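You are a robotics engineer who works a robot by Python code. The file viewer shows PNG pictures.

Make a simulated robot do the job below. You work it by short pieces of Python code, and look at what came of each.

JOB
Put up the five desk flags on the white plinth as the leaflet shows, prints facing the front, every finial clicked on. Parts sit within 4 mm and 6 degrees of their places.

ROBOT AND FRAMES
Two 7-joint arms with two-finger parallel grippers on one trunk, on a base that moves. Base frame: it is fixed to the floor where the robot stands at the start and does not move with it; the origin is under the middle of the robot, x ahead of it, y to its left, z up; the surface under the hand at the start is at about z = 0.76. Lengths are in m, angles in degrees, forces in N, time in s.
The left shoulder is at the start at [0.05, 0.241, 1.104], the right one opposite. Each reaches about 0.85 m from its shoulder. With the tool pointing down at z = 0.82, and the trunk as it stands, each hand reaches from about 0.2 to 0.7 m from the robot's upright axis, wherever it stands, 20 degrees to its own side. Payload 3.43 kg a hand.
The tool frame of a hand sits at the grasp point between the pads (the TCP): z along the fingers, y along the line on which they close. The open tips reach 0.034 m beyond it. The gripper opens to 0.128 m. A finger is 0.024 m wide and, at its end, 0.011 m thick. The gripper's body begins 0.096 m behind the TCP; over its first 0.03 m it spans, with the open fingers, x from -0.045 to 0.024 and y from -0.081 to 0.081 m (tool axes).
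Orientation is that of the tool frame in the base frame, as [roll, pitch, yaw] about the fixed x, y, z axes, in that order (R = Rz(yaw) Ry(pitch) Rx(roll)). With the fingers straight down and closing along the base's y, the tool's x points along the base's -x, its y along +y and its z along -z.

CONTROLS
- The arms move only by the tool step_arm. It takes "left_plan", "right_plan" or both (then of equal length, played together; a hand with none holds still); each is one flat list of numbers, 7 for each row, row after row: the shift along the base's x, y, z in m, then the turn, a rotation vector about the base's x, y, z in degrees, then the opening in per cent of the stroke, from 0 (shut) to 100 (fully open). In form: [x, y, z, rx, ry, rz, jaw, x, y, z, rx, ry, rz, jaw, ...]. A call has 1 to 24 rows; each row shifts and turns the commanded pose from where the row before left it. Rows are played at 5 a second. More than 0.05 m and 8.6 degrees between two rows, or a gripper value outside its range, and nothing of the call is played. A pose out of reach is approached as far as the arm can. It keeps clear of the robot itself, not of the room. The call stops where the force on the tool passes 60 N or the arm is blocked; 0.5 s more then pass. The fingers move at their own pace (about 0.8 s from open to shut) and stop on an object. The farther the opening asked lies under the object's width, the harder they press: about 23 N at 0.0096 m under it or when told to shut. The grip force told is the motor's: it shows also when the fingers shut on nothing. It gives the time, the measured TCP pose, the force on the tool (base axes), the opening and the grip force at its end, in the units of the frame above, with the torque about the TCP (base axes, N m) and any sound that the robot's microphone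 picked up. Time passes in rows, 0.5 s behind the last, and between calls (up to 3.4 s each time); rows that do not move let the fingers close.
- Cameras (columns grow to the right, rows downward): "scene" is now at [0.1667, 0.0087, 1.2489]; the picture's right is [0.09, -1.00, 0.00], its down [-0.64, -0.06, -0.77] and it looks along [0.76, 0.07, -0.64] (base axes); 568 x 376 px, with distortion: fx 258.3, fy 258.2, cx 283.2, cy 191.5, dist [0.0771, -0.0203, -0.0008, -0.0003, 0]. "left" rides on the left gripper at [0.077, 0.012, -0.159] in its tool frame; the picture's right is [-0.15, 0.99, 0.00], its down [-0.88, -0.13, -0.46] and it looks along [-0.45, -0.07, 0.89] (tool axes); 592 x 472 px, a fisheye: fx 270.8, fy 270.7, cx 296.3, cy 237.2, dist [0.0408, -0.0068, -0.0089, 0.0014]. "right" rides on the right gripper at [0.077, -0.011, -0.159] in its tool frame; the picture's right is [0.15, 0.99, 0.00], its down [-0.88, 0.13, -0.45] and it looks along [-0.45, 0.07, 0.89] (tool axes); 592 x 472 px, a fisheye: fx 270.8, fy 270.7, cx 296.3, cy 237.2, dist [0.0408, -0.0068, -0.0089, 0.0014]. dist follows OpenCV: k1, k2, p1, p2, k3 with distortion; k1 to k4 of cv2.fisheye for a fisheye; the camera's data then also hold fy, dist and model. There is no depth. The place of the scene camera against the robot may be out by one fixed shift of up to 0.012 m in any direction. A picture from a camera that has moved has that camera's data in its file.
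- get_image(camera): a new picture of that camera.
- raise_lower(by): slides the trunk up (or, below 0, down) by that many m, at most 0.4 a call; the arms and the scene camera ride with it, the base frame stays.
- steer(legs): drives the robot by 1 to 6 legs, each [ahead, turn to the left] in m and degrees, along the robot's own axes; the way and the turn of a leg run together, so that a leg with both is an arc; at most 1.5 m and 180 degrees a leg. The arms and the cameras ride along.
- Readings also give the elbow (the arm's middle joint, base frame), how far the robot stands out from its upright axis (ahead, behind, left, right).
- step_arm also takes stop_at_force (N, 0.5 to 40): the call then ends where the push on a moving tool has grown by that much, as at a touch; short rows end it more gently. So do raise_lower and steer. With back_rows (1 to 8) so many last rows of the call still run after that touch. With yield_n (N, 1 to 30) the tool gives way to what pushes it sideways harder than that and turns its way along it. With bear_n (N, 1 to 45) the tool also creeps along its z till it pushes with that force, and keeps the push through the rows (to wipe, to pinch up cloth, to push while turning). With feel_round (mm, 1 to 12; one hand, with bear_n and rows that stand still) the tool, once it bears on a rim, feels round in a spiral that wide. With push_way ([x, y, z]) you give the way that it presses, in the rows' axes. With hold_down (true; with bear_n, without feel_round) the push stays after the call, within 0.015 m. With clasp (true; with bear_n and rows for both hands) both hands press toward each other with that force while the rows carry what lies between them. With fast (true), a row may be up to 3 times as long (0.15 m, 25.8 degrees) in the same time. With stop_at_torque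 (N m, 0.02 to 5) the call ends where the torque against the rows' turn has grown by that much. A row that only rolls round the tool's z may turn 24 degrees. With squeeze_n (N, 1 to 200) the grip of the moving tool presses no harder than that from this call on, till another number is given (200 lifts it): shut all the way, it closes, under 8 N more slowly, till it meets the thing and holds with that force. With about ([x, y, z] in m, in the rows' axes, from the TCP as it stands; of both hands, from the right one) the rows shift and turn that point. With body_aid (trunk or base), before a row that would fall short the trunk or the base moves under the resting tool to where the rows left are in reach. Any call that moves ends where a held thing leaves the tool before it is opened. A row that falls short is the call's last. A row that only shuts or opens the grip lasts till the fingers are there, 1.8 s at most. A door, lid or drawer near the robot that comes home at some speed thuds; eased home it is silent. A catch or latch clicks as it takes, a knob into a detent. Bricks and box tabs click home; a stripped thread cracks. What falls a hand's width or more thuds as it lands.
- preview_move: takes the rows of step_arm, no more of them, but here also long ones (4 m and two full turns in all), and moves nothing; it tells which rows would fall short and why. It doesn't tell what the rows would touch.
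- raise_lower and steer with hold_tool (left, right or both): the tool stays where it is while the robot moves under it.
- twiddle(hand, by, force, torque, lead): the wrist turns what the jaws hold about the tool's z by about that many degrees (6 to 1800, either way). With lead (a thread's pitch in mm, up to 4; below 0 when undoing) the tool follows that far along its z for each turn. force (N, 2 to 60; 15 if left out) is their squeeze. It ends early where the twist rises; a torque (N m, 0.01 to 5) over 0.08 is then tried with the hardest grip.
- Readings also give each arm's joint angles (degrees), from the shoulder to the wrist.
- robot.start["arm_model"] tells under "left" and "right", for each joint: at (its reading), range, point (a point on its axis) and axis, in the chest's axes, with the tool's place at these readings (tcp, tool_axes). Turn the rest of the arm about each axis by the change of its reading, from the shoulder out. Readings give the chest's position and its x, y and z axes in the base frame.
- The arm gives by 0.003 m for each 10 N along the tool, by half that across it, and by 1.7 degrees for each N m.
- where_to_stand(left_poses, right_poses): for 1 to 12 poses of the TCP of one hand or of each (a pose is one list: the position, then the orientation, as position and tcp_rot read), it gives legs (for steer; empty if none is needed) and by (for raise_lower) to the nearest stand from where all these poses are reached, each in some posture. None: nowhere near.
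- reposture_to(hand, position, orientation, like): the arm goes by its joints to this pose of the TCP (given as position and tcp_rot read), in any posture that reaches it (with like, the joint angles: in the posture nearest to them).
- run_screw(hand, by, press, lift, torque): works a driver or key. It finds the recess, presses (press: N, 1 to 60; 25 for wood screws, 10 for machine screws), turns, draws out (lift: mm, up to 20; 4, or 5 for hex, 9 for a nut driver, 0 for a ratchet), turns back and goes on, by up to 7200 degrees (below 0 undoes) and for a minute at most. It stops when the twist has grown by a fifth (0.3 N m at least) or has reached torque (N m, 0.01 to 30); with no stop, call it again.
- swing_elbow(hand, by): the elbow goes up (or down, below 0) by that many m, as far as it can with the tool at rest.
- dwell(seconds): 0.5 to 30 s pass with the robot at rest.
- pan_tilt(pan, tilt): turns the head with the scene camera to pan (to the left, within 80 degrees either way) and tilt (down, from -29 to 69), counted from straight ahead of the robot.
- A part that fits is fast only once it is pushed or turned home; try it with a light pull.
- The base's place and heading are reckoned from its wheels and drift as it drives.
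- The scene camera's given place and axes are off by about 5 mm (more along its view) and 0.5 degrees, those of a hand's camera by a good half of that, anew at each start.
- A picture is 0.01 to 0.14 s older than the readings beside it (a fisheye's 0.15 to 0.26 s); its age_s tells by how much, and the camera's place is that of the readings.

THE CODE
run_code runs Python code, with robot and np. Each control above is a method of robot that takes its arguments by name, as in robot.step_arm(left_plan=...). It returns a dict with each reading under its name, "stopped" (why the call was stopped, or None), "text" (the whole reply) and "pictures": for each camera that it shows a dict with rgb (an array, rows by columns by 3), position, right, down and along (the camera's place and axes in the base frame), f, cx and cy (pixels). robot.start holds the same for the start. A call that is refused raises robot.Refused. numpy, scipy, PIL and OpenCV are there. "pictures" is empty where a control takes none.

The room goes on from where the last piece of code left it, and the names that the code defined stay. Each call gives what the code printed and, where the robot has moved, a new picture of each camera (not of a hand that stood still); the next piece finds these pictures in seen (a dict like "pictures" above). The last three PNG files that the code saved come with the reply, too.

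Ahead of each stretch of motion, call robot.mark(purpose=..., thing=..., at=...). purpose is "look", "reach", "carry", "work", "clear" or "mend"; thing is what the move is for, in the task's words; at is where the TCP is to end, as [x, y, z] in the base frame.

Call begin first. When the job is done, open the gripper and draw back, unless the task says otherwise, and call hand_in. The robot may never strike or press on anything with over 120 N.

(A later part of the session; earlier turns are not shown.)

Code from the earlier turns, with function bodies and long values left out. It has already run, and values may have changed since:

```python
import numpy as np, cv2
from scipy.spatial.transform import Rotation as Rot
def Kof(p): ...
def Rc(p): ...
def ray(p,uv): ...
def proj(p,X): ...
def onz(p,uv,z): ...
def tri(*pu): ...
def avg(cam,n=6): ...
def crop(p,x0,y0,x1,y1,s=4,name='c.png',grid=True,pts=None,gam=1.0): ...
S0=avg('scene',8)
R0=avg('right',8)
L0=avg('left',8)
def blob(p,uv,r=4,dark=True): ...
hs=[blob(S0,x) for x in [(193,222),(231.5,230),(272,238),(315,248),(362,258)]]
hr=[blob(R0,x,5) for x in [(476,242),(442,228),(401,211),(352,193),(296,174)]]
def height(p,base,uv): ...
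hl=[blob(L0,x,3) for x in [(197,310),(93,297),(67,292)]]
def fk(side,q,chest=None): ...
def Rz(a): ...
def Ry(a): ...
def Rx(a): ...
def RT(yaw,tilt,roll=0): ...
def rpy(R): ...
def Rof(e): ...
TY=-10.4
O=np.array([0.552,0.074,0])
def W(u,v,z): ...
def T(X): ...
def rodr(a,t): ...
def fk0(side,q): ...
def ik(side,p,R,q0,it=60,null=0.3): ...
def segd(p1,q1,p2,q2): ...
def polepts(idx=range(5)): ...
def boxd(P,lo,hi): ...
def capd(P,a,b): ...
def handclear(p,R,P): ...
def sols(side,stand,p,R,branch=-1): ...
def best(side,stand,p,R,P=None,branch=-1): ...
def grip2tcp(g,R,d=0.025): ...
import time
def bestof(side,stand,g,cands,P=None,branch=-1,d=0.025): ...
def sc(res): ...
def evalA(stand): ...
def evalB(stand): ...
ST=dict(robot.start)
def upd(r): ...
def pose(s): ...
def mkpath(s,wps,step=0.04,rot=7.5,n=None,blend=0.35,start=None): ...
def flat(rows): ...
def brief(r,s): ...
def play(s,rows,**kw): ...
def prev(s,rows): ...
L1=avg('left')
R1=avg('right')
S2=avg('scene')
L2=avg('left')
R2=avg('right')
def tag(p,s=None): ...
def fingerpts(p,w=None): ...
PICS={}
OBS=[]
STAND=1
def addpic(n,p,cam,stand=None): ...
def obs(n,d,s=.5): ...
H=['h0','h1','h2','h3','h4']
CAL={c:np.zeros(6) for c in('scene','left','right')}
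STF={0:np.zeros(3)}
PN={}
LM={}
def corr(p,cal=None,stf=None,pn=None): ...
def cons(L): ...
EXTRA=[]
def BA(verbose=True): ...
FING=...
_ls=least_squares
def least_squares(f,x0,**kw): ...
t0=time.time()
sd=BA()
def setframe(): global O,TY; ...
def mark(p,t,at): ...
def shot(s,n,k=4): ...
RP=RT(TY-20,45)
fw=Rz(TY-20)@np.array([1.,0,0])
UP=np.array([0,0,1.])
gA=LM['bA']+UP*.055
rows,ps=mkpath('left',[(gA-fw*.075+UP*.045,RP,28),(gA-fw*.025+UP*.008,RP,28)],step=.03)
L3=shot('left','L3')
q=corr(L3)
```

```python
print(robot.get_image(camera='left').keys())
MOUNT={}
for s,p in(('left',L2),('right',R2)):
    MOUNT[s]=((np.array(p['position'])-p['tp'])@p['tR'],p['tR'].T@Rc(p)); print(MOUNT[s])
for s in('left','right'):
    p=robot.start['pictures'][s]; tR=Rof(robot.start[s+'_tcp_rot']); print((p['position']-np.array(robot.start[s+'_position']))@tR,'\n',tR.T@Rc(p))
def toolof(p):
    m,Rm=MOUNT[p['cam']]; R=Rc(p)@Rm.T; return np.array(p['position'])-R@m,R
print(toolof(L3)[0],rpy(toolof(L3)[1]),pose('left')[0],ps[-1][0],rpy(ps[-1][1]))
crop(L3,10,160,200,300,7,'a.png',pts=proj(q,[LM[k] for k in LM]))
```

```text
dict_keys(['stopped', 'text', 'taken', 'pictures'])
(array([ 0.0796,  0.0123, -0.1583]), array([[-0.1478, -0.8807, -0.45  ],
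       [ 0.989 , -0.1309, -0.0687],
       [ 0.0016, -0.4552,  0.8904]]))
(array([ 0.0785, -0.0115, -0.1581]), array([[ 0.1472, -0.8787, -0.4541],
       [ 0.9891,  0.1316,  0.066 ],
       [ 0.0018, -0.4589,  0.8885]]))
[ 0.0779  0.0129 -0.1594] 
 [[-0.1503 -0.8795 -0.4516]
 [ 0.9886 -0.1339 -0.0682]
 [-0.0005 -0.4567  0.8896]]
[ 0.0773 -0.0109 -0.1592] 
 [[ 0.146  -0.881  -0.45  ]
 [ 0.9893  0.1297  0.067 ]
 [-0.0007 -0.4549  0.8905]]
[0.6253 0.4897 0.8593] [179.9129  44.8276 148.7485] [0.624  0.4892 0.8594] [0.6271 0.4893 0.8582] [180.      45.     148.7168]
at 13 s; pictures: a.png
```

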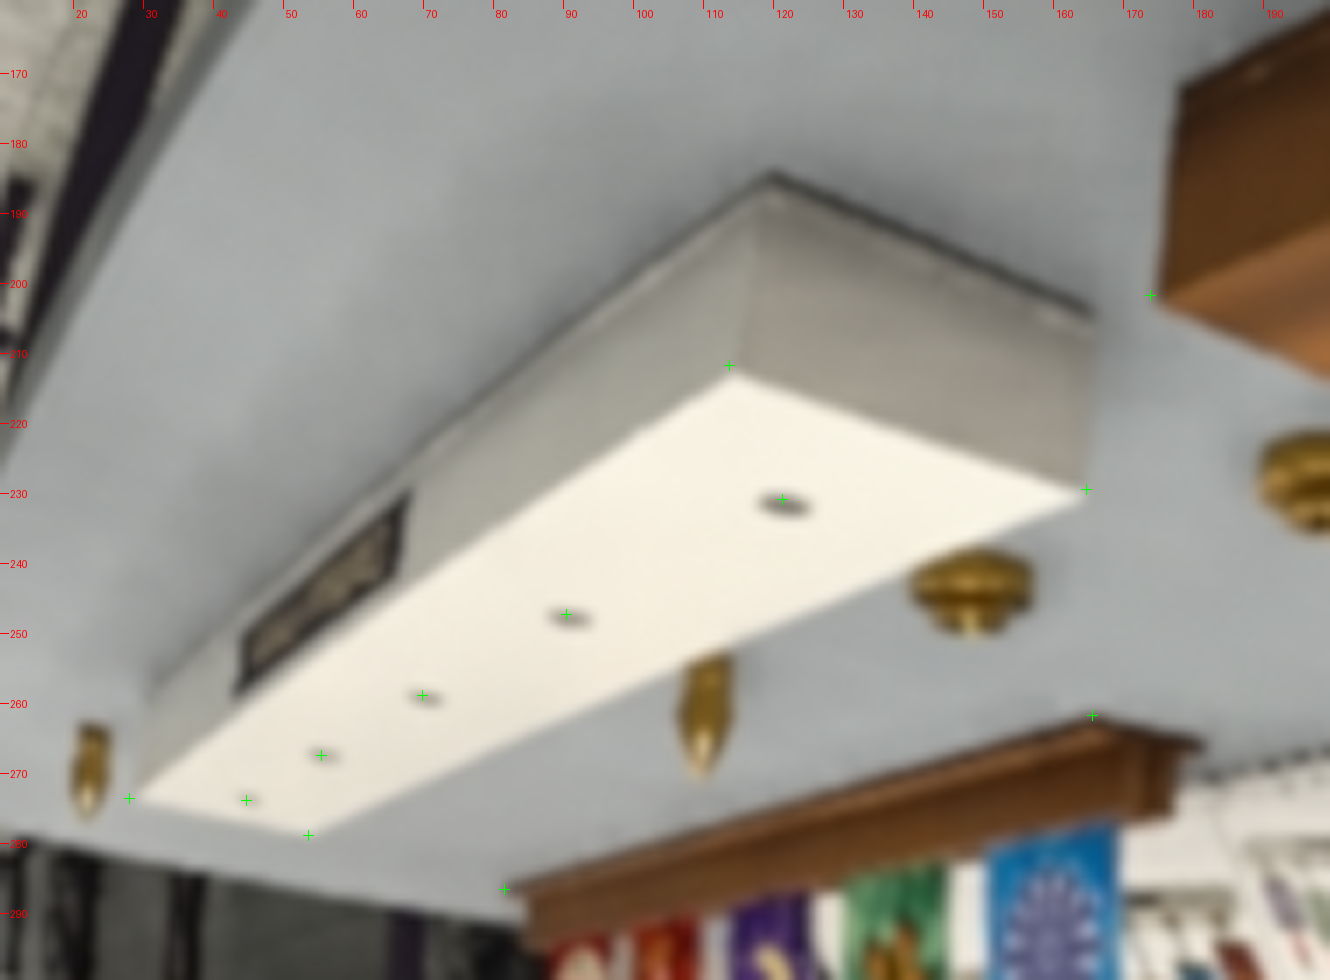

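```python
for i in range(3): print(robot.get_image(camera='left')['pictures']['left']['position'])
print(L3['position'],ST['robot x, y, heading'],ST['chest position'],ST['t'])
r=upd(robot.dwell(seconds=0.5)); print(r['text'])
p=robot.get_image(camera='left')['pictures']['left']; tp,tR=pose('left'); print(p['position'],(p['position']-tp)@tR)
```

```text
[0.4879 0.5872 0.9154]
[0.4879 0.5872 0.9154]
[0.4879 0.5872 0.9154]
[0.4879 0.5872 0.9154] [0.1087, 0.1587, -24.6] [0.1087, 0.1567, 1.1034] 13.2
t: 13.7
left_position: [0.6238, 0.489, 0.8591]
left_tcp_rot: [179.9, 44.8, 148.6]
left_ft_force: [0.5, 0.0, -0.4]
left_mean force: [0.19, -0.03, -0.01]
left_ft_torque: [-0.02, -0.02, 0.01]
left_grip_width: 0.0365
left_finger_force: 0.0
left_joint angles: [85.4, 126.8, -104.0, 123.0, 96.4, -30.1, -19.1]
left_elbow: [0.2058, 0.6625, 1.1119]
right_position: [0.2312, -0.2973, 1.0518]
right_tcp_rot: [179.7, -0.3, 95.1]
right_ft_force: [0.3, -1.2, -0.1]
right_mean force: [-0.05, -0.13, -0.47]
right_ft_torque: [-0.02, -0.02, 0.03]
right_grip_width: 0.0382
right_finger_force: 0.0
right_joint angles: [134.2, 80.6, -98.7, 121.6, -63.7, 115.1, -73.2]
right_elbow: [-0.0247, -0.3798, 1.1483]
trunk travel left (down, up): [-0.274, 0.127]
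robot x, y, heading: [0.1087, 0.1587, -24.6]
stands out: [0.368, 0.28, 0.596, 0.607]
chest position: [0.1087, 0.1567, 1.1034]
chest axes: [[0.9097, -0.4153, 0.0], [0.4153, 0.9097, 0.0], [0.0, 0.0, 1.0]]
head pan, tilt: [25.0, 47.9]
[0.4877 0.5869 0.9151] [ 0.0792  0.0129 -0.1575]
at 14 s; pictures: scene
```

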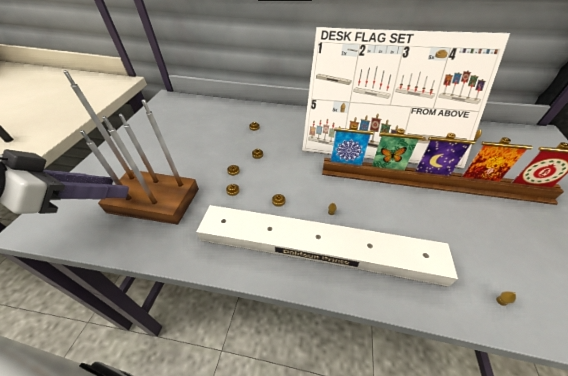

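```python
def orth(M):
    u,s,vt=np.linalg.svd(M);return u@vt
for s in('left','right'):
    p=robot.start['pictures'][s]; tR=Rof(robot.start[s+'_tcp_rot'])
    MOUNT[s]=((MOUNT[s][0]+(p['position']-np.array(robot.start[s+'_position']))@tR)/2,orth(MOUNT[s][1]+tR.T@Rc(p)))
def tag(p,s=None):
    p['cam']=s
    if s in('left','right'): p['tp'],p['tR']=toolof(p); p['w']=ST[s+'_grip_width']
    return p
for p in(L2,L3,R2): p['tp'],p['tR']=toolof(p)
def pose(s):
    p=dict(robot.get_image(camera=s)['pictures'][s]); p['cam']=s; return toolof(p)
def rayT(p,uv): return ray(corr(p),uv)
def holeblob(p,k,r=4):
    uv=proj(corr(p),LM[k]); uv=blob(p,uv,r); return blob(p,uv,r)
obs('L3',{k:holeblob(L3,k,r) for k,r in(('h0',5),('h1',5),('h2',4))},.3)
obs('L3',dict(pFL=(114,212.6),pBL=(164.8,230.2),sFR=(174.8,202.8),sBL=(375.5,193.5),bA=(292.6,172.8),bB=(234.2,193.8),bC=(347.2,190.4),rL=(166.3,261.8)),.6)
FING+=[('L3',(.012,-.0189,.034),(269.6,202.8),1.5),('L3',(.012,.0189,.034),(321,195.2),1.5),('L3',(-.012,-.0189,.034),(275,230.5),1.5)]
sd=BA(); setframe()
for k in sorted(LM):
    if k[0] in 'bht': print(k,LM[k],T(LM[k]),(sd[k]*1000).round(1))
tp,tR=pose('left'); print((LM['bA']-tp)@Rz(TY-20))
```

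```text
scene [-2.3 -1.7  5.7] [0.17 0.13 0.35] sd [2.3 2.5 3.2]
left [-1.9  0.6  4.6] [-0.01  0.2   0.05] sd [0.6 0.7 1.5]
right [-2.2 -3.1 -5.5] [ 0.23 -0.24  0.04] sd [1.3 1.4 1.3]
shift [0.0004 0.0037 0.0014] {0: array([-0.0047, -0.0001, -0.0128])} cost 40.44005725731306
L0 0.28 [] [-0.   0.1 -0. ] [-0.01  0.03  0.04]
L2 0.33 [('h4', array([ 0.7, -1.2]))] [ 0.1 -0.2  0.1] [ 0.03 -0.08  0.04]
L3 0.14 [] [-0.1  0.1 -0.1] [ 0.01  0.03 -0.03]
R0 0.16 [] [-0.  -0.1  0. ] [-0.04 -0.   -0.03]
R1 0.08 [] [-0.   0.1  0. ] [ 0.03 -0.    0.03]
R2 0.17 [] [ 0. -0. -0.] [-0.    0.01 -0.02]
S0 0.26 [] [ 0.1 -0.   0.1] [ 0.01 -0.06 -0.03]
S2 0.2 [] [-0.   0.1 -0.1] [0.01 0.05 0.01]
[0.5465 0.0671 0.    ] -11.2638850857717
bA [0.648  0.4757 0.7953] [0.0198 0.4206 0.7953] [1.4 1.1 1. ]
bB [0.6363 0.4173 0.7952] [0.0197 0.3609 0.7952] [1.3 1.1 1. ]
bC [0.712  0.4936 0.7952] [0.079  0.4506 0.7952] [1.7 1.2 1. ]
bD [0.7007 0.4351 0.7952] [0.0793 0.391  0.7952] [1.8 1.5 1. ]
bE [0.6889 0.3763 0.7952] [0.0793 0.331  0.7952] [1.5 1.3 1. ]
h0 [0.5849 0.2598 0.7952] [-0.      0.1965  0.7952] [1.  1.1 0.9]
h1 [0.5657 0.1635 0.7951] [-0.      0.0983  0.7951] [0.9 1.1 0.9]
h2 [0.5465 0.0671 0.7952] [0.     0.     0.7952] [0.9 1.1 0.9]
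h3 [ 0.5273 -0.0292  0.7952] [ 0.     -0.0982  0.7952] [1.  1.2 0.9]
h4 [ 0.5081 -0.1256  0.7952] [-0.     -0.1965  0.7952] [1.1 1.3 0.9]
tA [0.6477 0.4744 0.9692] [0.0197 0.4192 0.9692] [1.4 1.2 1. ]
tB [0.6366 0.4169 1.0031] [0.0201 0.3606 1.0031] [2.1 1.7 1.7]
tC [0.7132 0.4926 1.0381] [0.0804 0.4498 1.0381] [2.2 1.8 1.4]
tD [0.7003 0.4337 0.9693] [0.0793 0.3896 0.9693] [1.5 1.3 1. ]
tE [0.6896 0.3754 1.0032] [0.0801 0.3303 1.0032] [2.2 1.7 1.6]
[ 0.027   0.0006 -0.0625]
at 14 s; pictures: none, as the robot has not moved
```

```python
def still(j,n=1): return np.array([[0,0,0,0,0,0,j]]*n,float)
gA=LM['bA']+UP*.055
rows,ps=mkpath('left',[(gA,RP,22)],n=3)
rows=np.r_[rows,still(22,1),still(0,1)]
mark('reach','short pole',gA)
r=play('left',rows)
L4=shot('left','L4'); print(L4['tp']-gA,rpy(L4['tR']))
crop(L4,170,130,400,320,6,'a.png',pts=proj(corr(L4),[LM[k] for k in LM]+[LM['bA']+UP*z for z in(.02,.04,.06,.08,.1)]),gam=.8)
```

```text
left stop: None T [0.0204 0.4213 0.8492] rpy [-179.7, 45.4, 148.9] F [-0.9, -3.1, 0.4] M [-0.13, 0.01, 0.0] w 0.0089 22.9 q [86.1, 121.0, -105.5, 120.2, 92.7, -28.0, -13.9] el [-0.419  0.524  1.106] cz 1.1032
   > left joints allow a turn about the tool's z of: [150.0, -240.0]
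[0.0019 0.0004 0.0007] [-179.5948   45.4392  148.9731]
at 16 s; pictures: scene, left, a.png
```

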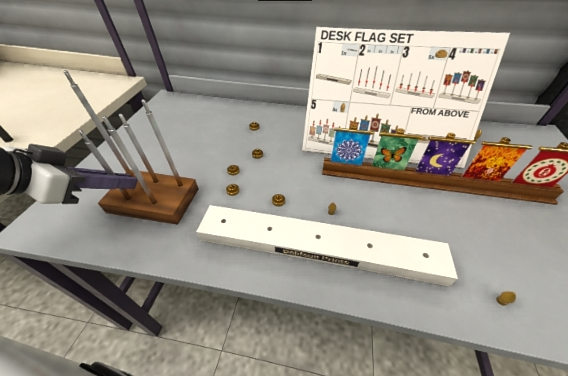

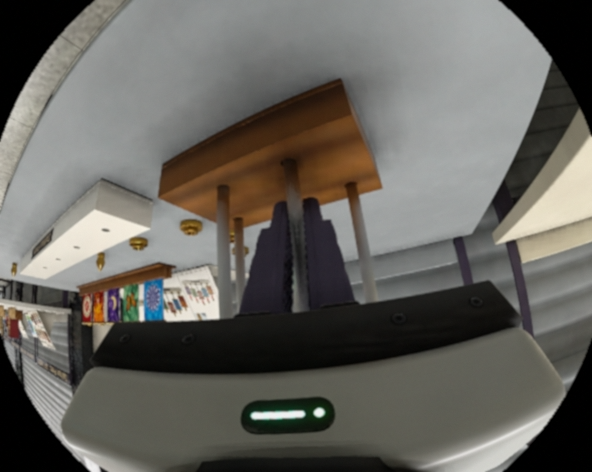

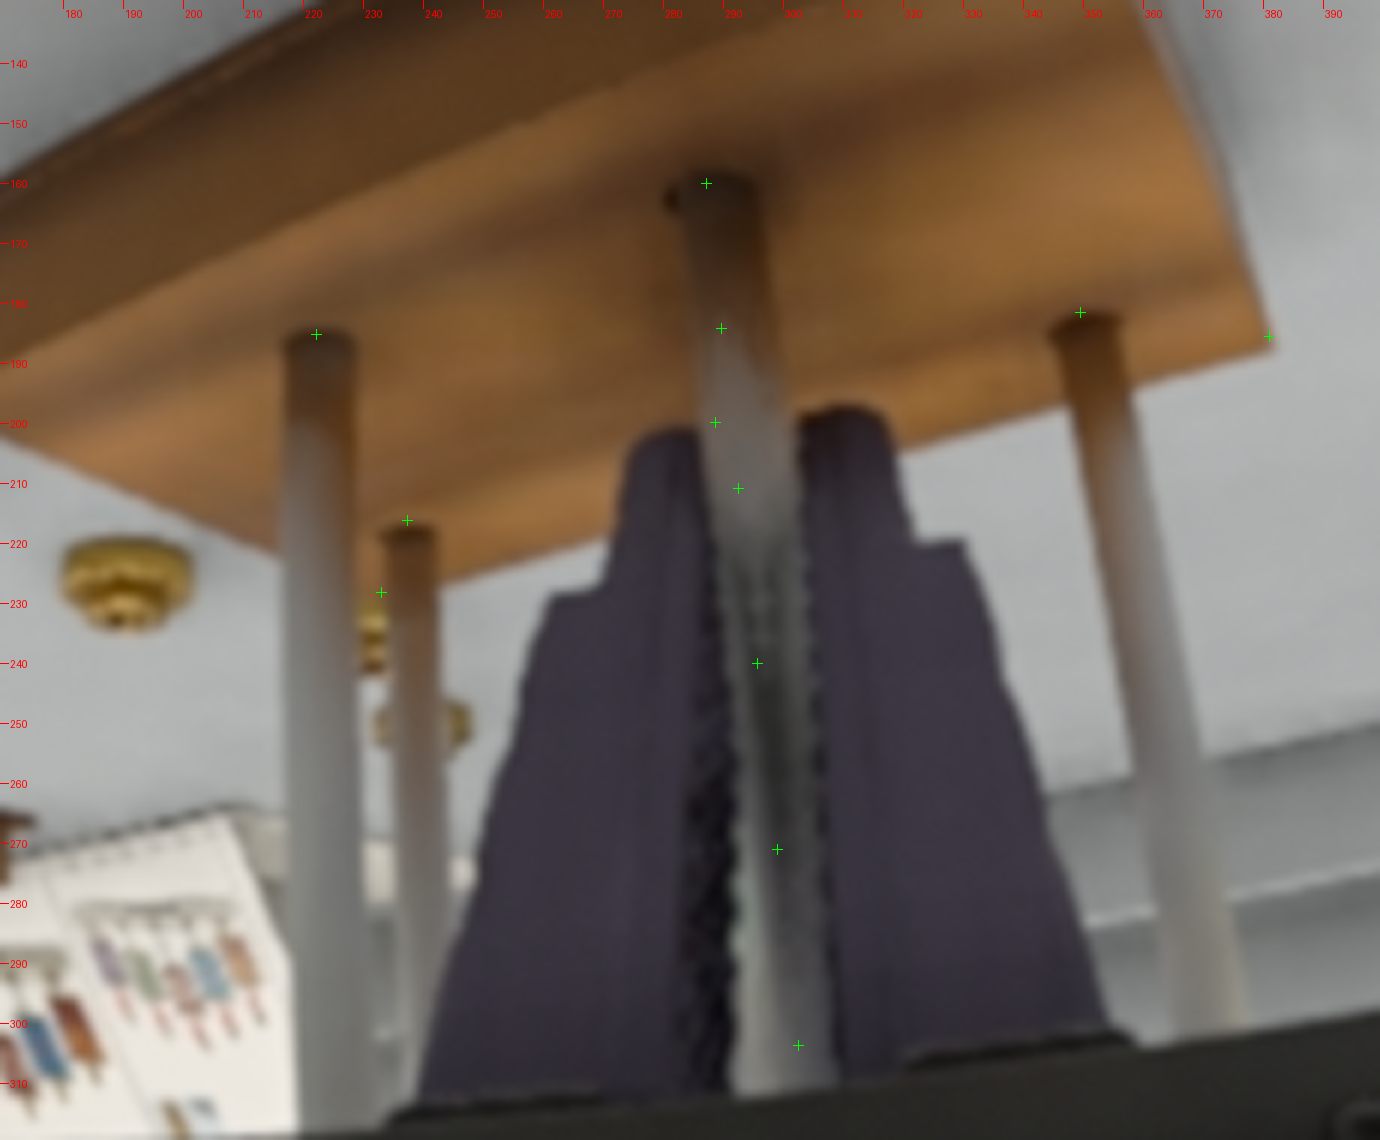

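```python
POLES={k:(LM['b'+k].copy(),LM['t'+k][2]) for k in 'ABCDE'}
def polecloud(skip=()): return np.array([[b[0],b[1],z] for k,(b,t) in POLES.items() if k not in skip for z in np.arange(t,0.79,-0.006)])
def fingclear(p,R,P,w):
    L=(P-p)@R; L=L.copy(); L[:,1]=abs(L[:,1])
    return min(boxd(L,[-.012,w/2,0],[.012,w/2+.012,.034]),boxd(L,[-.012,w/2,-.096],[.012,w/2+.024,0.0]))
def check(ps,P,w=.01,r=.005):
    hc=[handclear(p,R,P)-r for p,R in ps]; fc=[fingclear(p,R,P,w)-r for p,R in ps]
    print('hand clear %.3f at %d, finger clear %.3f at %d, rows %d'%(min(hc),np.argmin(hc),min(fc),np.argmin(fc),len(ps)))
tp,tR=pose('left'); lat=Rz(TY-20)@np.array([0,1.,0])
# pole A in the tool, from the stand's hole as it stands
cur=(gA+lat*.0012,RT(TY-20,45.2)); 
wps=[(gA+UP*.068,RP,0,.012),(W(-.036,.405,.922),RP),(W(-.034,.34,.92),RT(TY-22,45)),(W(.01,.25,.915),RT(TY-30,45)),(W(.035,.10,.915),RT(TY-28,45)),(W(0.0,-.1965,.902),RP)]
rows,ps=mkpath('left',wps,start=cur,step=.035)
print(prev('left',rows)); check(ps,polecloud('A')); print(rows.round(4)[:6])
```

```text
left hand would fall short: row 11 (row 11: joint 4 at its end (1 is at the shoulder); short by 0.023 m and 0.0 degrees; another posture of the arm reaches the last pose; with body_aid the robot looks for a place from which the rows are in reach)
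hand clear 0.016 at 7, finger clear 0.017 at 4, rows 23
[[-0.0002 -0.0003  0.0171  0.0261  0.0429 -0.0049  0.    ]
 [-0.0003 -0.0005  0.0307  0.0469  0.0772 -0.0087  0.    ]
 [-0.0182 -0.0017  0.0214  0.0309  0.0508 -0.0058  0.    ]
 [-0.0332 -0.0058  0.002  -0.     -0.     -0.1036  0.    ]
 [-0.0122 -0.0307 -0.0005 -0.     -0.     -0.9308  0.    ]
 [-0.0025 -0.0339 -0.0012 -0.     -0.     -1.427   0.    ]]
at 16 s; pictures: scene
```

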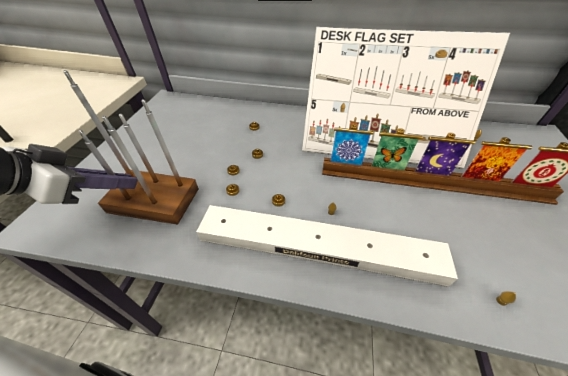

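```python
def shoulder(s):
    h=ST['robot x, y, heading'][2]; return np.array(ST['chest position'])+Rz(h)@np.array([.05,.2411 if s=='left' else -.2411,0])
def wd(s,ps): return np.array([np.linalg.norm(p-R[:,2]*.236-shoulder(s)) for p,R in ps]).round(3)
print(T(shoulder('left')),np.linalg.norm(fk0('left',[0,0,0,144,0,0,0])[2][5]-[.05,.2411,0]))
def join(*parts):
    return np.concatenate([p[0] for p in parts]),sum([list(p[1]) for p in parts],[])
wps=[(gA+UP*.066,RP,0,.015),(W(-.036,.405,.918),RP),(W(-.034,.345,.916),RT(TY-22,45)),(W(.025,.26,.905),RT(TY-33,45)),(W(.06,.17,.90),RT(TY-36,45)),(W(.045,.02,.90),RT(TY-28,45)),(W(0.0,-.1965,.902),RP)]
a=mkpath('left',[(gA+UP*.03,RP,0)],start=cur,n=2); b=mkpath('left',wps,start=a[1][-1],step=.04)
rows,ps=join(a,b)
print(prev('left',rows)); check(ps,polecloud('A')); print(wd('left',ps)); print(rows.round(4)[:6])
```

```text
[-0.3426  0.2252  1.1032] 0.22663906064282774
every row is in reach
hand clear -0.001 at 8, finger clear 0.012 at 5, rows 22
[0.334 0.33  0.328 0.307 0.274 0.248 0.242 0.25  0.259 0.263 0.268 0.266 0.26  0.261 0.269 0.283 0.301 0.323 0.349 0.379 0.401 0.411]
[[-0.0003 -0.0005  0.015   0.0519  0.0855 -0.0097  0.    ]
 [-0.0003 -0.0005  0.015   0.0519  0.0855 -0.0097  0.    ]
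 [ 0.      0.      0.0194 -0.      0.      0.      0.    ]
 [-0.0236 -0.0018  0.0173  0.      0.      0.      0.    ]
 [-0.0343 -0.013   0.0006  0.      0.     -0.3515  0.    ]
 [-0.0071 -0.0379 -0.0013  0.      0.     -1.3552  0.    ]]
at 16 s; pictures: scene
```

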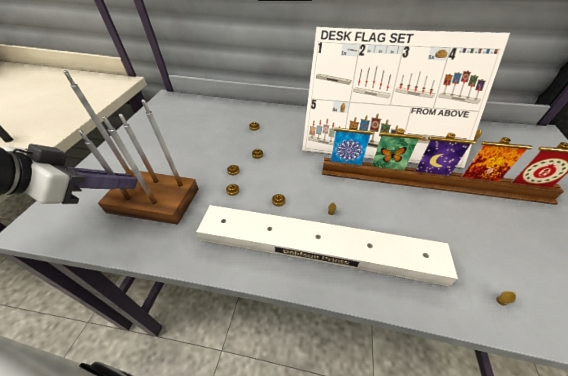

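```python
wps=[(gA+UP*.07,RP,0,.018),(W(-.038,.41,.935),RP),(W(-.036,.345,.95),RT(TY-24,45)),(W(.02,.26,.95),RT(TY-33,45)),(W(.05,.16,.94),RT(TY-34,45)),(W(.04,.02,.92),RT(TY-28,45)),(W(0.0,-.1965,.902),RP)]
a=mkpath('left',[(gA+UP*.03,RP,0)],start=cur,n=2); b=mkpath('left',wps,start=a[1][-1],step=.04)
rows,ps=join(a,b)
print(prev('left',rows)); check(ps,polecloud('A')); print(wd('left',ps)); print(np.linalg.norm(rows[:,:3],axis=1).round(3))
```

```text
every row is in reach
hand clear 0.019 at 8, finger clear 0.017 at 5, rows 22
[0.334 0.33  0.328 0.311 0.282 0.256 0.243 0.246 0.251 0.251 0.251 0.251 0.249 0.252 0.261 0.276 0.296 0.319 0.347 0.378 0.401 0.411]
[0.015 0.015 0.02  0.032 0.038 0.039 0.039 0.039 0.039 0.039 0.039 0.039 0.039 0.039 0.039 0.039 0.039 0.039 0.039 0.039 0.027 0.012]
at 16 s; pictures: scene
```

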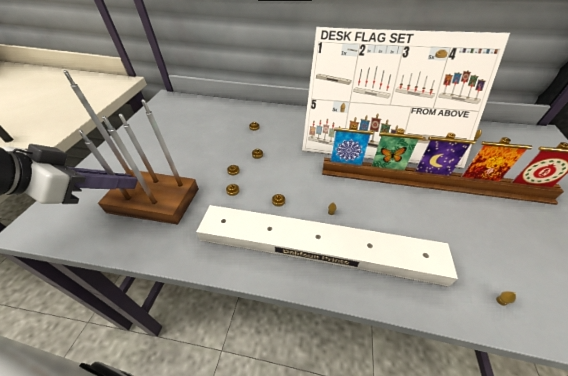

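```python
mark('carry','short pole',W(0,-.1965,.902))
r=play('left',rows[:3]); rest=rows[3:]
L5=shot('left','L5'); print(L5['tp']-gA,rpy(L5['tR']))
crop(L5,170,70,400,280,6,'a.png',pts=proj(corr(L5),[LM[k] for k in LM]),gam=.8)
```

```text
left stop: None T [0.0194 0.4233 0.8996] rpy [179.8, 45.2, 148.6] F [-0.1, -0.6, 0.1] M [-0.01, 0.01, 0.0] w 0.0089 23.5 q [85.9, 123.7, -95.3, 122.4, 96.5, -36.8, -13.1] el [-0.431  0.522  1.114] cz 1.1032
   > left joints allow a turn about the tool's z of: [160.0, -230.0]
[0.0002 0.0016 0.0503] [179.9187  45.1652 148.7935]
at 17 s; pictures: scene, left, a.png
```

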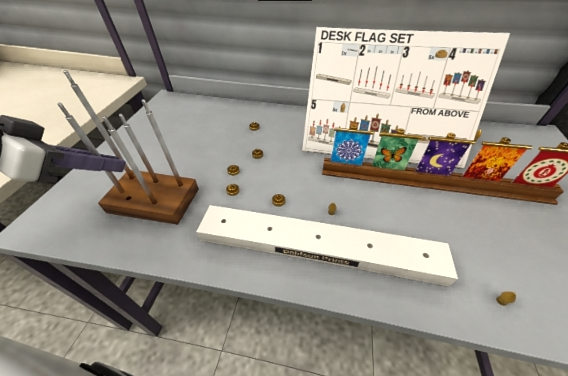

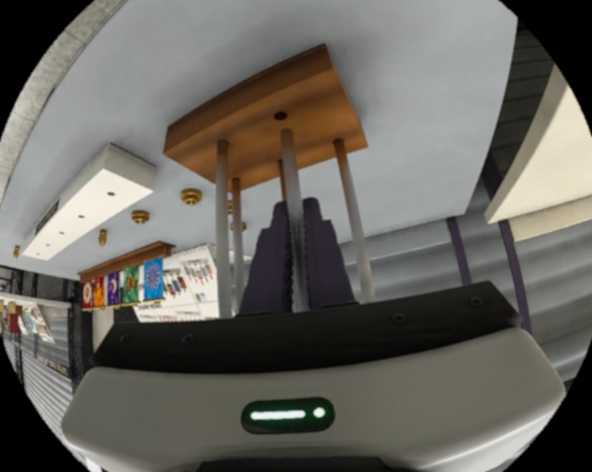

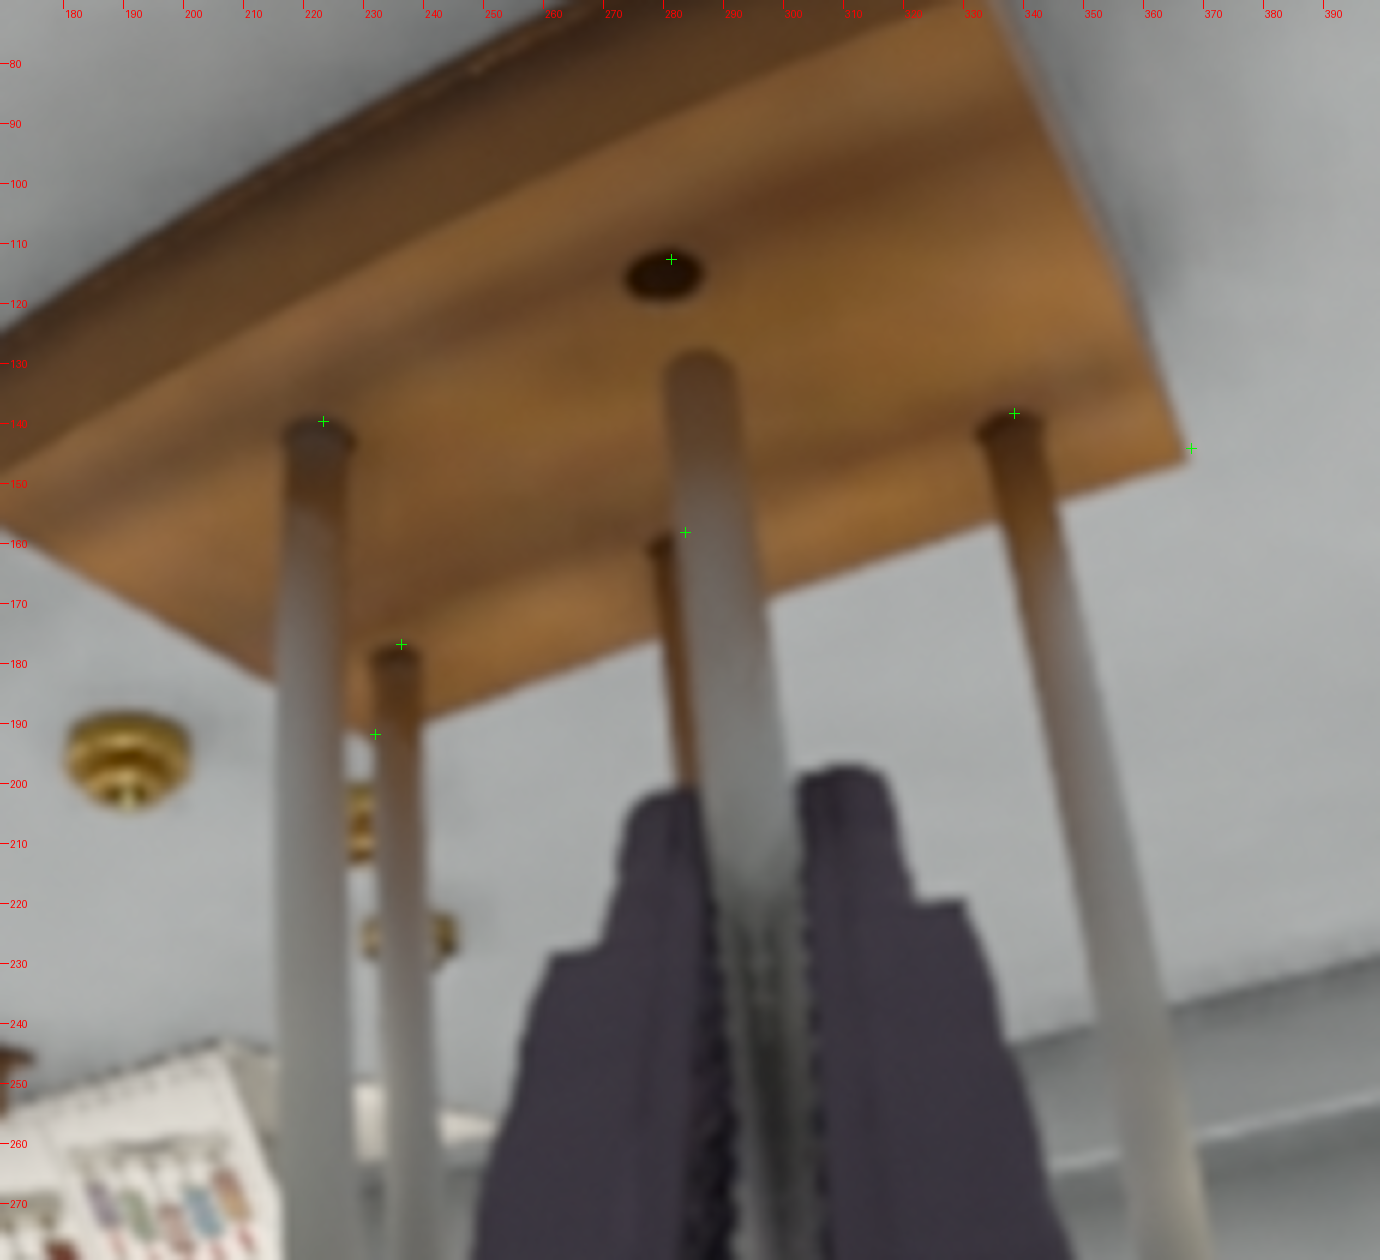

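```python
import inspect
PSIG=np.r_[[.0007]*3,[np.radians(.15)]*3]
def BA(verbose=True,show=None):
    names=sorted({o[1] for o in OBS}); pics=sorted({o[0] for o in OBS}); sts=sorted(STF)
    for k in names:
        if k not in LM:
            oo=[(corr(PICS[o[0]]),o[2]) for o in OBS if o[1]==k]
            LM[k]=tri(*oo)[0] if len(oo)>1 else onz(oo[0][0],oo[0][1],.79)
    x0=np.concatenate([CAL['scene'],CAL['left'],CAL['right'],CAL['shift']]+[STF[s] for s in sts]+[PN.get(n,np.zeros(6)) for n in pics]+[LM[k] for k in names])
    a=21+3*len(sts); b=a+6*len(pics)
    by={n:[o for o in OBS if o[0]==n] for n in pics}
    def un(x): return dict(scene=x[:6],left=x[6:12],right=x[12:18],shift=x[18:21]),{s:x[21+3*i:24+3*i] for i,s in enumerate(sts)},{n:x[a+6*i:a+6*i+6] for i,n in enumerate(pics)},{k:x[b+3*i:b+3*i+3] for i,k in enumerate(names)}
    cache={}
    def f(x,full=False):
        cal,stf,pn,L=un(x); r=[];det=[]
        for n in pics:
            p=PICS[n]; X=np.array([L[o[1]] for o in by[n]])
            key=(n,cal[p['cam']].tobytes(),cal['shift'].tobytes() if p['cam']=='scene' else 0,stf[p['stand']].tobytes() if p['stand'] in stf else 0,pn[n].tobytes(),X.tobytes())
            if key not in cache:
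                e=proj(corr(p,cal,stf,pn[n]),X)-np.array([o[2] for o in by[n]])
                d=pn[n].copy()
                if 'tp' in p: d[:3]+=np.cross(d[3:],p['tp']-p['position'])
                cache[key]=(e,np.r_[(e/np.array([o[3] for o in by[n]])[:,None]).ravel(),d/PSIG])
            det.append(cache[key][0]); r.append(cache[key][1])
        key=('F',cal['left'].tobytes(),cal['right'].tobytes())
        if key not in cache:
            rr=[]
            for n,tp,uv,s in FING:
                p=dict(PICS[n]);p['stand']=STAND; rr.append((proj(corr(p,cal,stf,np.zeros(6)),p['tp']+p['tR']@np.array(tp))-uv)/s)
            cache[key]=np.concatenate(rr)
        r.append(cache[key])
        r.append(cal['scene']/np.r_[.003,.003,.005,[np.radians(.35)]*3]);r.append(cal['shift']/.006)
        for c in('left','right'): r.append(cal[c]/np.r_[.002,.002,.003,[np.radians(.25)]*3])
        for s in sts: r.append(stf[s]/[.02,.02,.03])
        r.append(np.array(cons(L)))
        return det if full else np.concatenate(r)
    sol=_ls(f,x0,x_scale=.001,max_nfev=12)
    cal,stf,pn,L=un(sol.x); CAL.update(cal);STF.update(stf);PN.update(pn);LM.update(L)
    C=np.linalg.inv(sol.jac.T@sol.jac); sd=un(np.sqrt(np.diag(C)))
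    if verbose:
        for c in('scene','left','right'): print(c,(cal[c][:3]*1000).round(1),np.degrees(cal[c][3:]).round(2),'sd',(sd[0][c][:3]*1000).round(1))
        print('shift',cal['shift'],stf,'cost',round(sol.cost,1))
        for n,e in zip(pics,f(sol.x,True)):
            if show is None or n in show or abs(e).max()>1.5:
                p=PICS[n]; d=pn[n][:3]+(np.cross(pn[n][3:],p['tp']-p['position']) if 'tp' in p else 0)
                print(n,np.sqrt((e**2).mean()).round(2),[(o[1],ee.round(1)) for o,ee in zip(by[n],e) if abs(ee).max()>1.0],(d*1000).round(1),np.degrees(pn[n][3:]).round(2))
    return sd[3]
def truetool(p):
    pn=PN.get(p.get('name'),np.zeros(6)); dR=Rot.from_rotvec(pn[3:]).as_matrix()
    return p['position']+pn[:3]+dR@(p['tp']-p['position']),dR@p['tR']
def ellblob(p,uv,ru,rv):
    a=np.asarray(p['rgb'],float).mean(2)
    for _ in range(3):
        u,v=int(round(uv[0])),int(round(uv[1])); w=a[v-rv:v+rv+1,u-ru:u+ru+1]
        bg=np.median(np.r_[w[0],w[-1],w[:,0],w[:,-1]]); lo=np.percentile(w,8)
        m=np.clip(((bg-w)/(bg-lo)-.2)/.45,0,1); yy,xx=np.mgrid[v-rv:v+rv+1,u-ru:u+ru+1]
        uv=np.array([(m*xx).sum()/m.sum(),(m*yy).sum()/m.sum()])
    return uv
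obs('L4',{k:holeblob(L4,k,r) for k,r in(('h0',5),('h1',5),('h2',4))},.3)
obs('L5',{k:holeblob(L5,k,r) for k,r in(('h0',5),('h1',5),('h2',4),('h3',4))},.3)
obs('L4',dict(sBL=(381.8,187.8),bB=(222.6,186.5),bC=(350.4,183.6),bE=(237.5,218)),.6)
obs('L5',dict(bA=ellblob(L5,(280,115),10,7)),.3); obs('L5',dict(sBL=(367.3,146.3),bB=(222.5,142.5),bC=(338,140.7),bE=(235.5,179)),.6)
FING+=[('L4',(0,0,0),(296.3,239),3.)]
sd=BA()
for p in(L2,L3,L4,L5): t,R=truetool(p); print(p['name'],T(t),rpy(R),T(p['tp']),rpy(p['tR']))
crop(L5,100,20,380,220,5,'a.png',pts=proj(corr(L5),[LM[k] for k in LM]),gam=.8)
crop(L4,90,60,400,240,5,'b.png',pts=proj(corr(L4),[LM[k] for k in LM]),gam=.8)
```

```text
scene [-1.8 -1.4  4. ] [0.13 0.13 0.3 ] sd [2.5 2.6 3.5]
left [-1.9  0.3  4.5] [-0.05  0.2   0.06] sd [0.6 0.7 1.7]
right [-1.7 -2.7 -5.6] [ 0.2  -0.19 -0.  ] sd [1.5 1.5 1.5]
shift [0.0022 0.0049 0.0012] {0: array([-0.0047, -0.0005, -0.0128])} cost 44.6
L0 0.27 [] [-0.   0.3  0. ] [-0.06  0.04  0.11]
L2 0.33 [('h4', array([ 0.7, -1.1]))] [ 0.2 -0.7  0.8] [ 0.02 -0.16  0.09]
L3 0.12 [] [ 0.  -0.1  0.6] [-0.05 -0.01 -0.04]
L4 0.23 [] [-0.2 -0.4 -0.6] [0.09 0.04 0.02]
L5 0.14 [] [ 0.   0.8 -0.9] [ 0.09 -0.02  0.04]
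R0 0.16 [] [-0.1 -0.4  0.1] [-0.06 -0.02 -0.06]
R1 0.07 [] [0.  0.2 0. ] [ 0.04 -0.    0.05]
R2 0.16 [] [ 0.   0.1 -0. ] [ 0.03  0.03 -0.03]
S0 0.26 [] [ 0.2 -0.1  0.1] [ 0.02 -0.09 -0.06]
S2 0.19 [] [-0.1  0.2 -0.1] [ 0.02  0.07 -0.  ]
L2 [-0.0847  0.469   0.9599] [179.9821  45.0715 150.4879] [-0.0851  0.4697  0.9591] [-179.8774   44.9434  150.5012]
L3 [-0.0055  0.4296  0.8587] [-179.9088   44.8047  148.8469] [-0.0056  0.4296  0.8581] [-179.9648   44.7711  148.8495]
L4 [0.0214 0.4209 0.8503] [-179.6755   45.3563  148.9329] [0.0215 0.4214 0.8509] [-179.5948   45.4392  148.9731]
L5 [0.0195 0.4231 0.8996] [179.8028  45.1332 148.7473] [0.0197 0.4222 0.9005] [179.9187  45.1652 148.7935]
at 17 s; pictures: a.png, b.png
```

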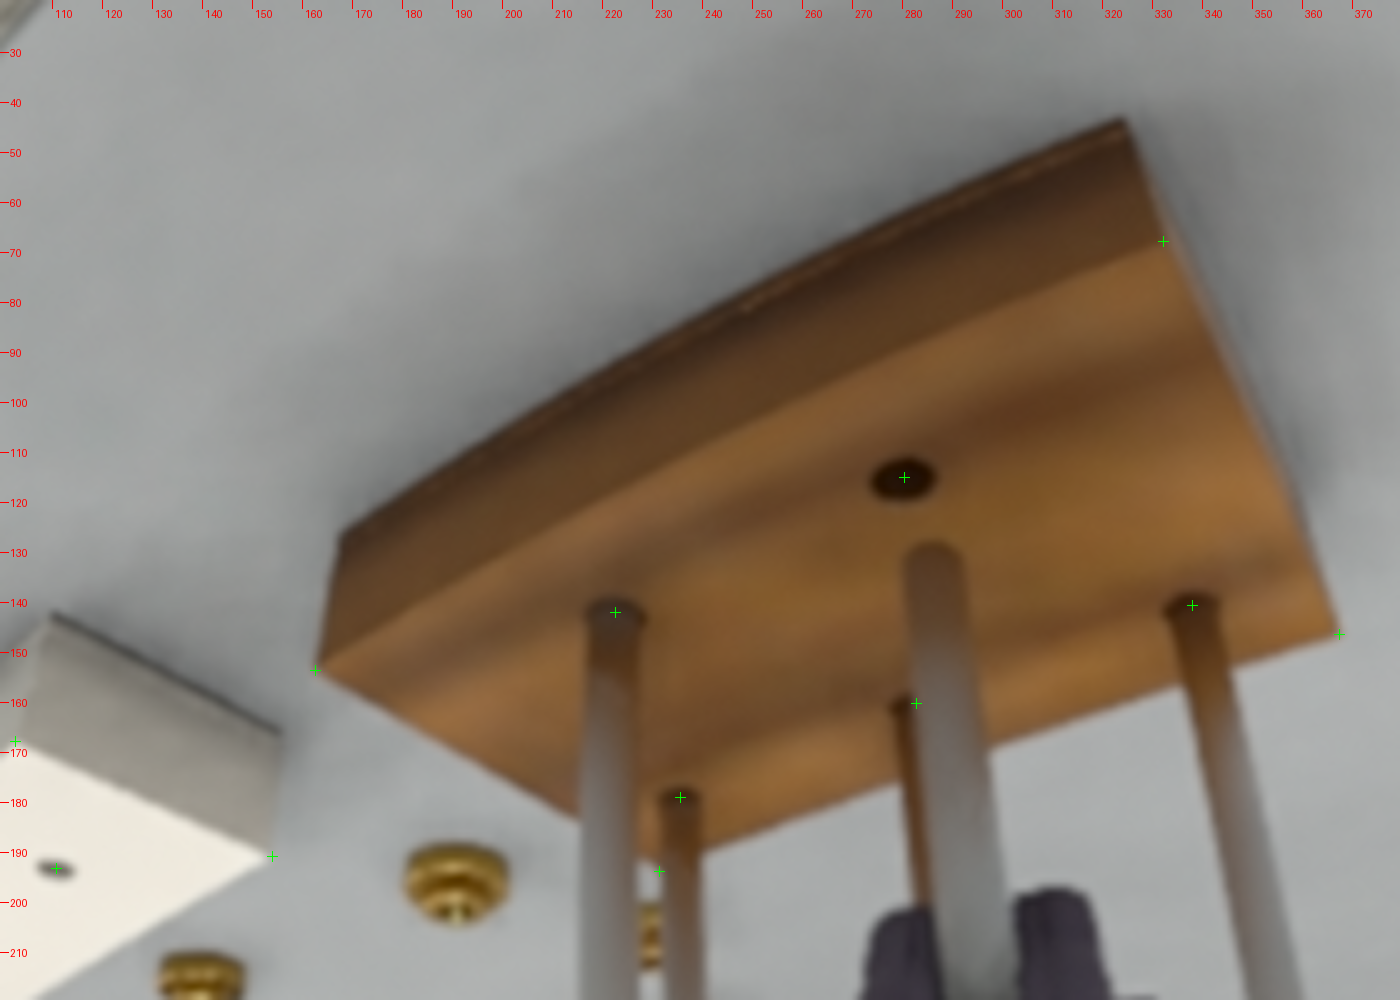

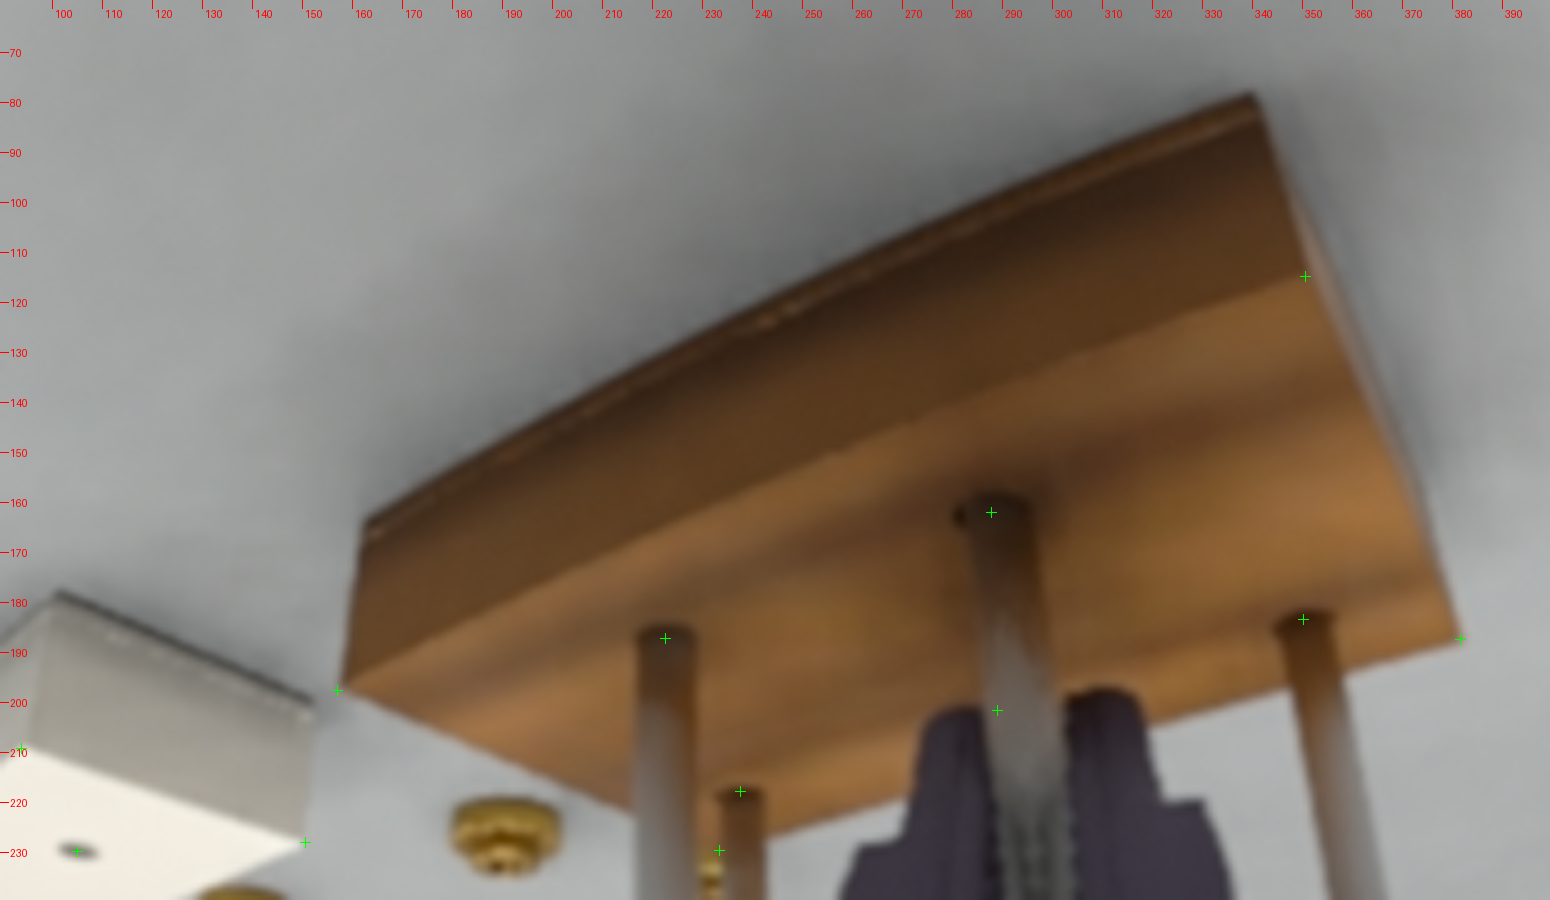

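```python
def camtool(s):
    m,Rm=MOUNT[s]; c=CAL[s]; R=Rm@Rot.from_rotvec(c[3:]).as_matrix()
    p=dict(PICS['L2' if s=='left' else 'R2']); p['position']=m+Rm@c[:3]; p['right'],p['down'],p['along']=R.T; return p
def footfit(p,base,uv):
    t,R=truetool(p); b=(base-t)@R; d=R.T@UP; ct=camtool(p['cam']); o=ct['position']; r=ray(ct,uv)
    # point on the ray, in the plane through the pole's axis across the view
    n=np.cross(d,[0,1.,0]); X=o+r*((b-o)@n)/(r@n)
    return X,d,(X-b)@d,(X-b)[1]
foot,pax,dep,dl=footfit(L4,LM['bA'],(286,131.8)); print(foot,pax,dep,dl)
r=play('left',rest)
L6=shot('left','L6'); print(T(L6['tp']),rpy(L6['tR']))
crop(L6,170,60,420,240,6,'a.png',pts=proj(corr(L6),[LM[k] for k in LM]),gam=1.2)
```

```text
[0.0595 0.0005 0.0569] [-0.7115 -0.004  -0.7027] -0.028034456294170985 0.0012767142303624405
left stop: None T [ 0.     -0.196   0.9045] rpy [179.7, 44.9, 148.7] F [0.2, 0.2, 0.1] M [0.02, -0.01, 0.0] w 0.0089 23.4 q [80.7, 1.1, -87.9, 103.2, 36.4, -96.3, 90.5] el [-0.048  0.139  1.056] cz 1.1039
   > left joints allow a turn about the tool's z of: [250.0, -130.0]
[ 0.0009 -0.1958  0.9052] [179.9022  44.8248 148.7272]
at 21 s; pictures: scene, left, a.png
```

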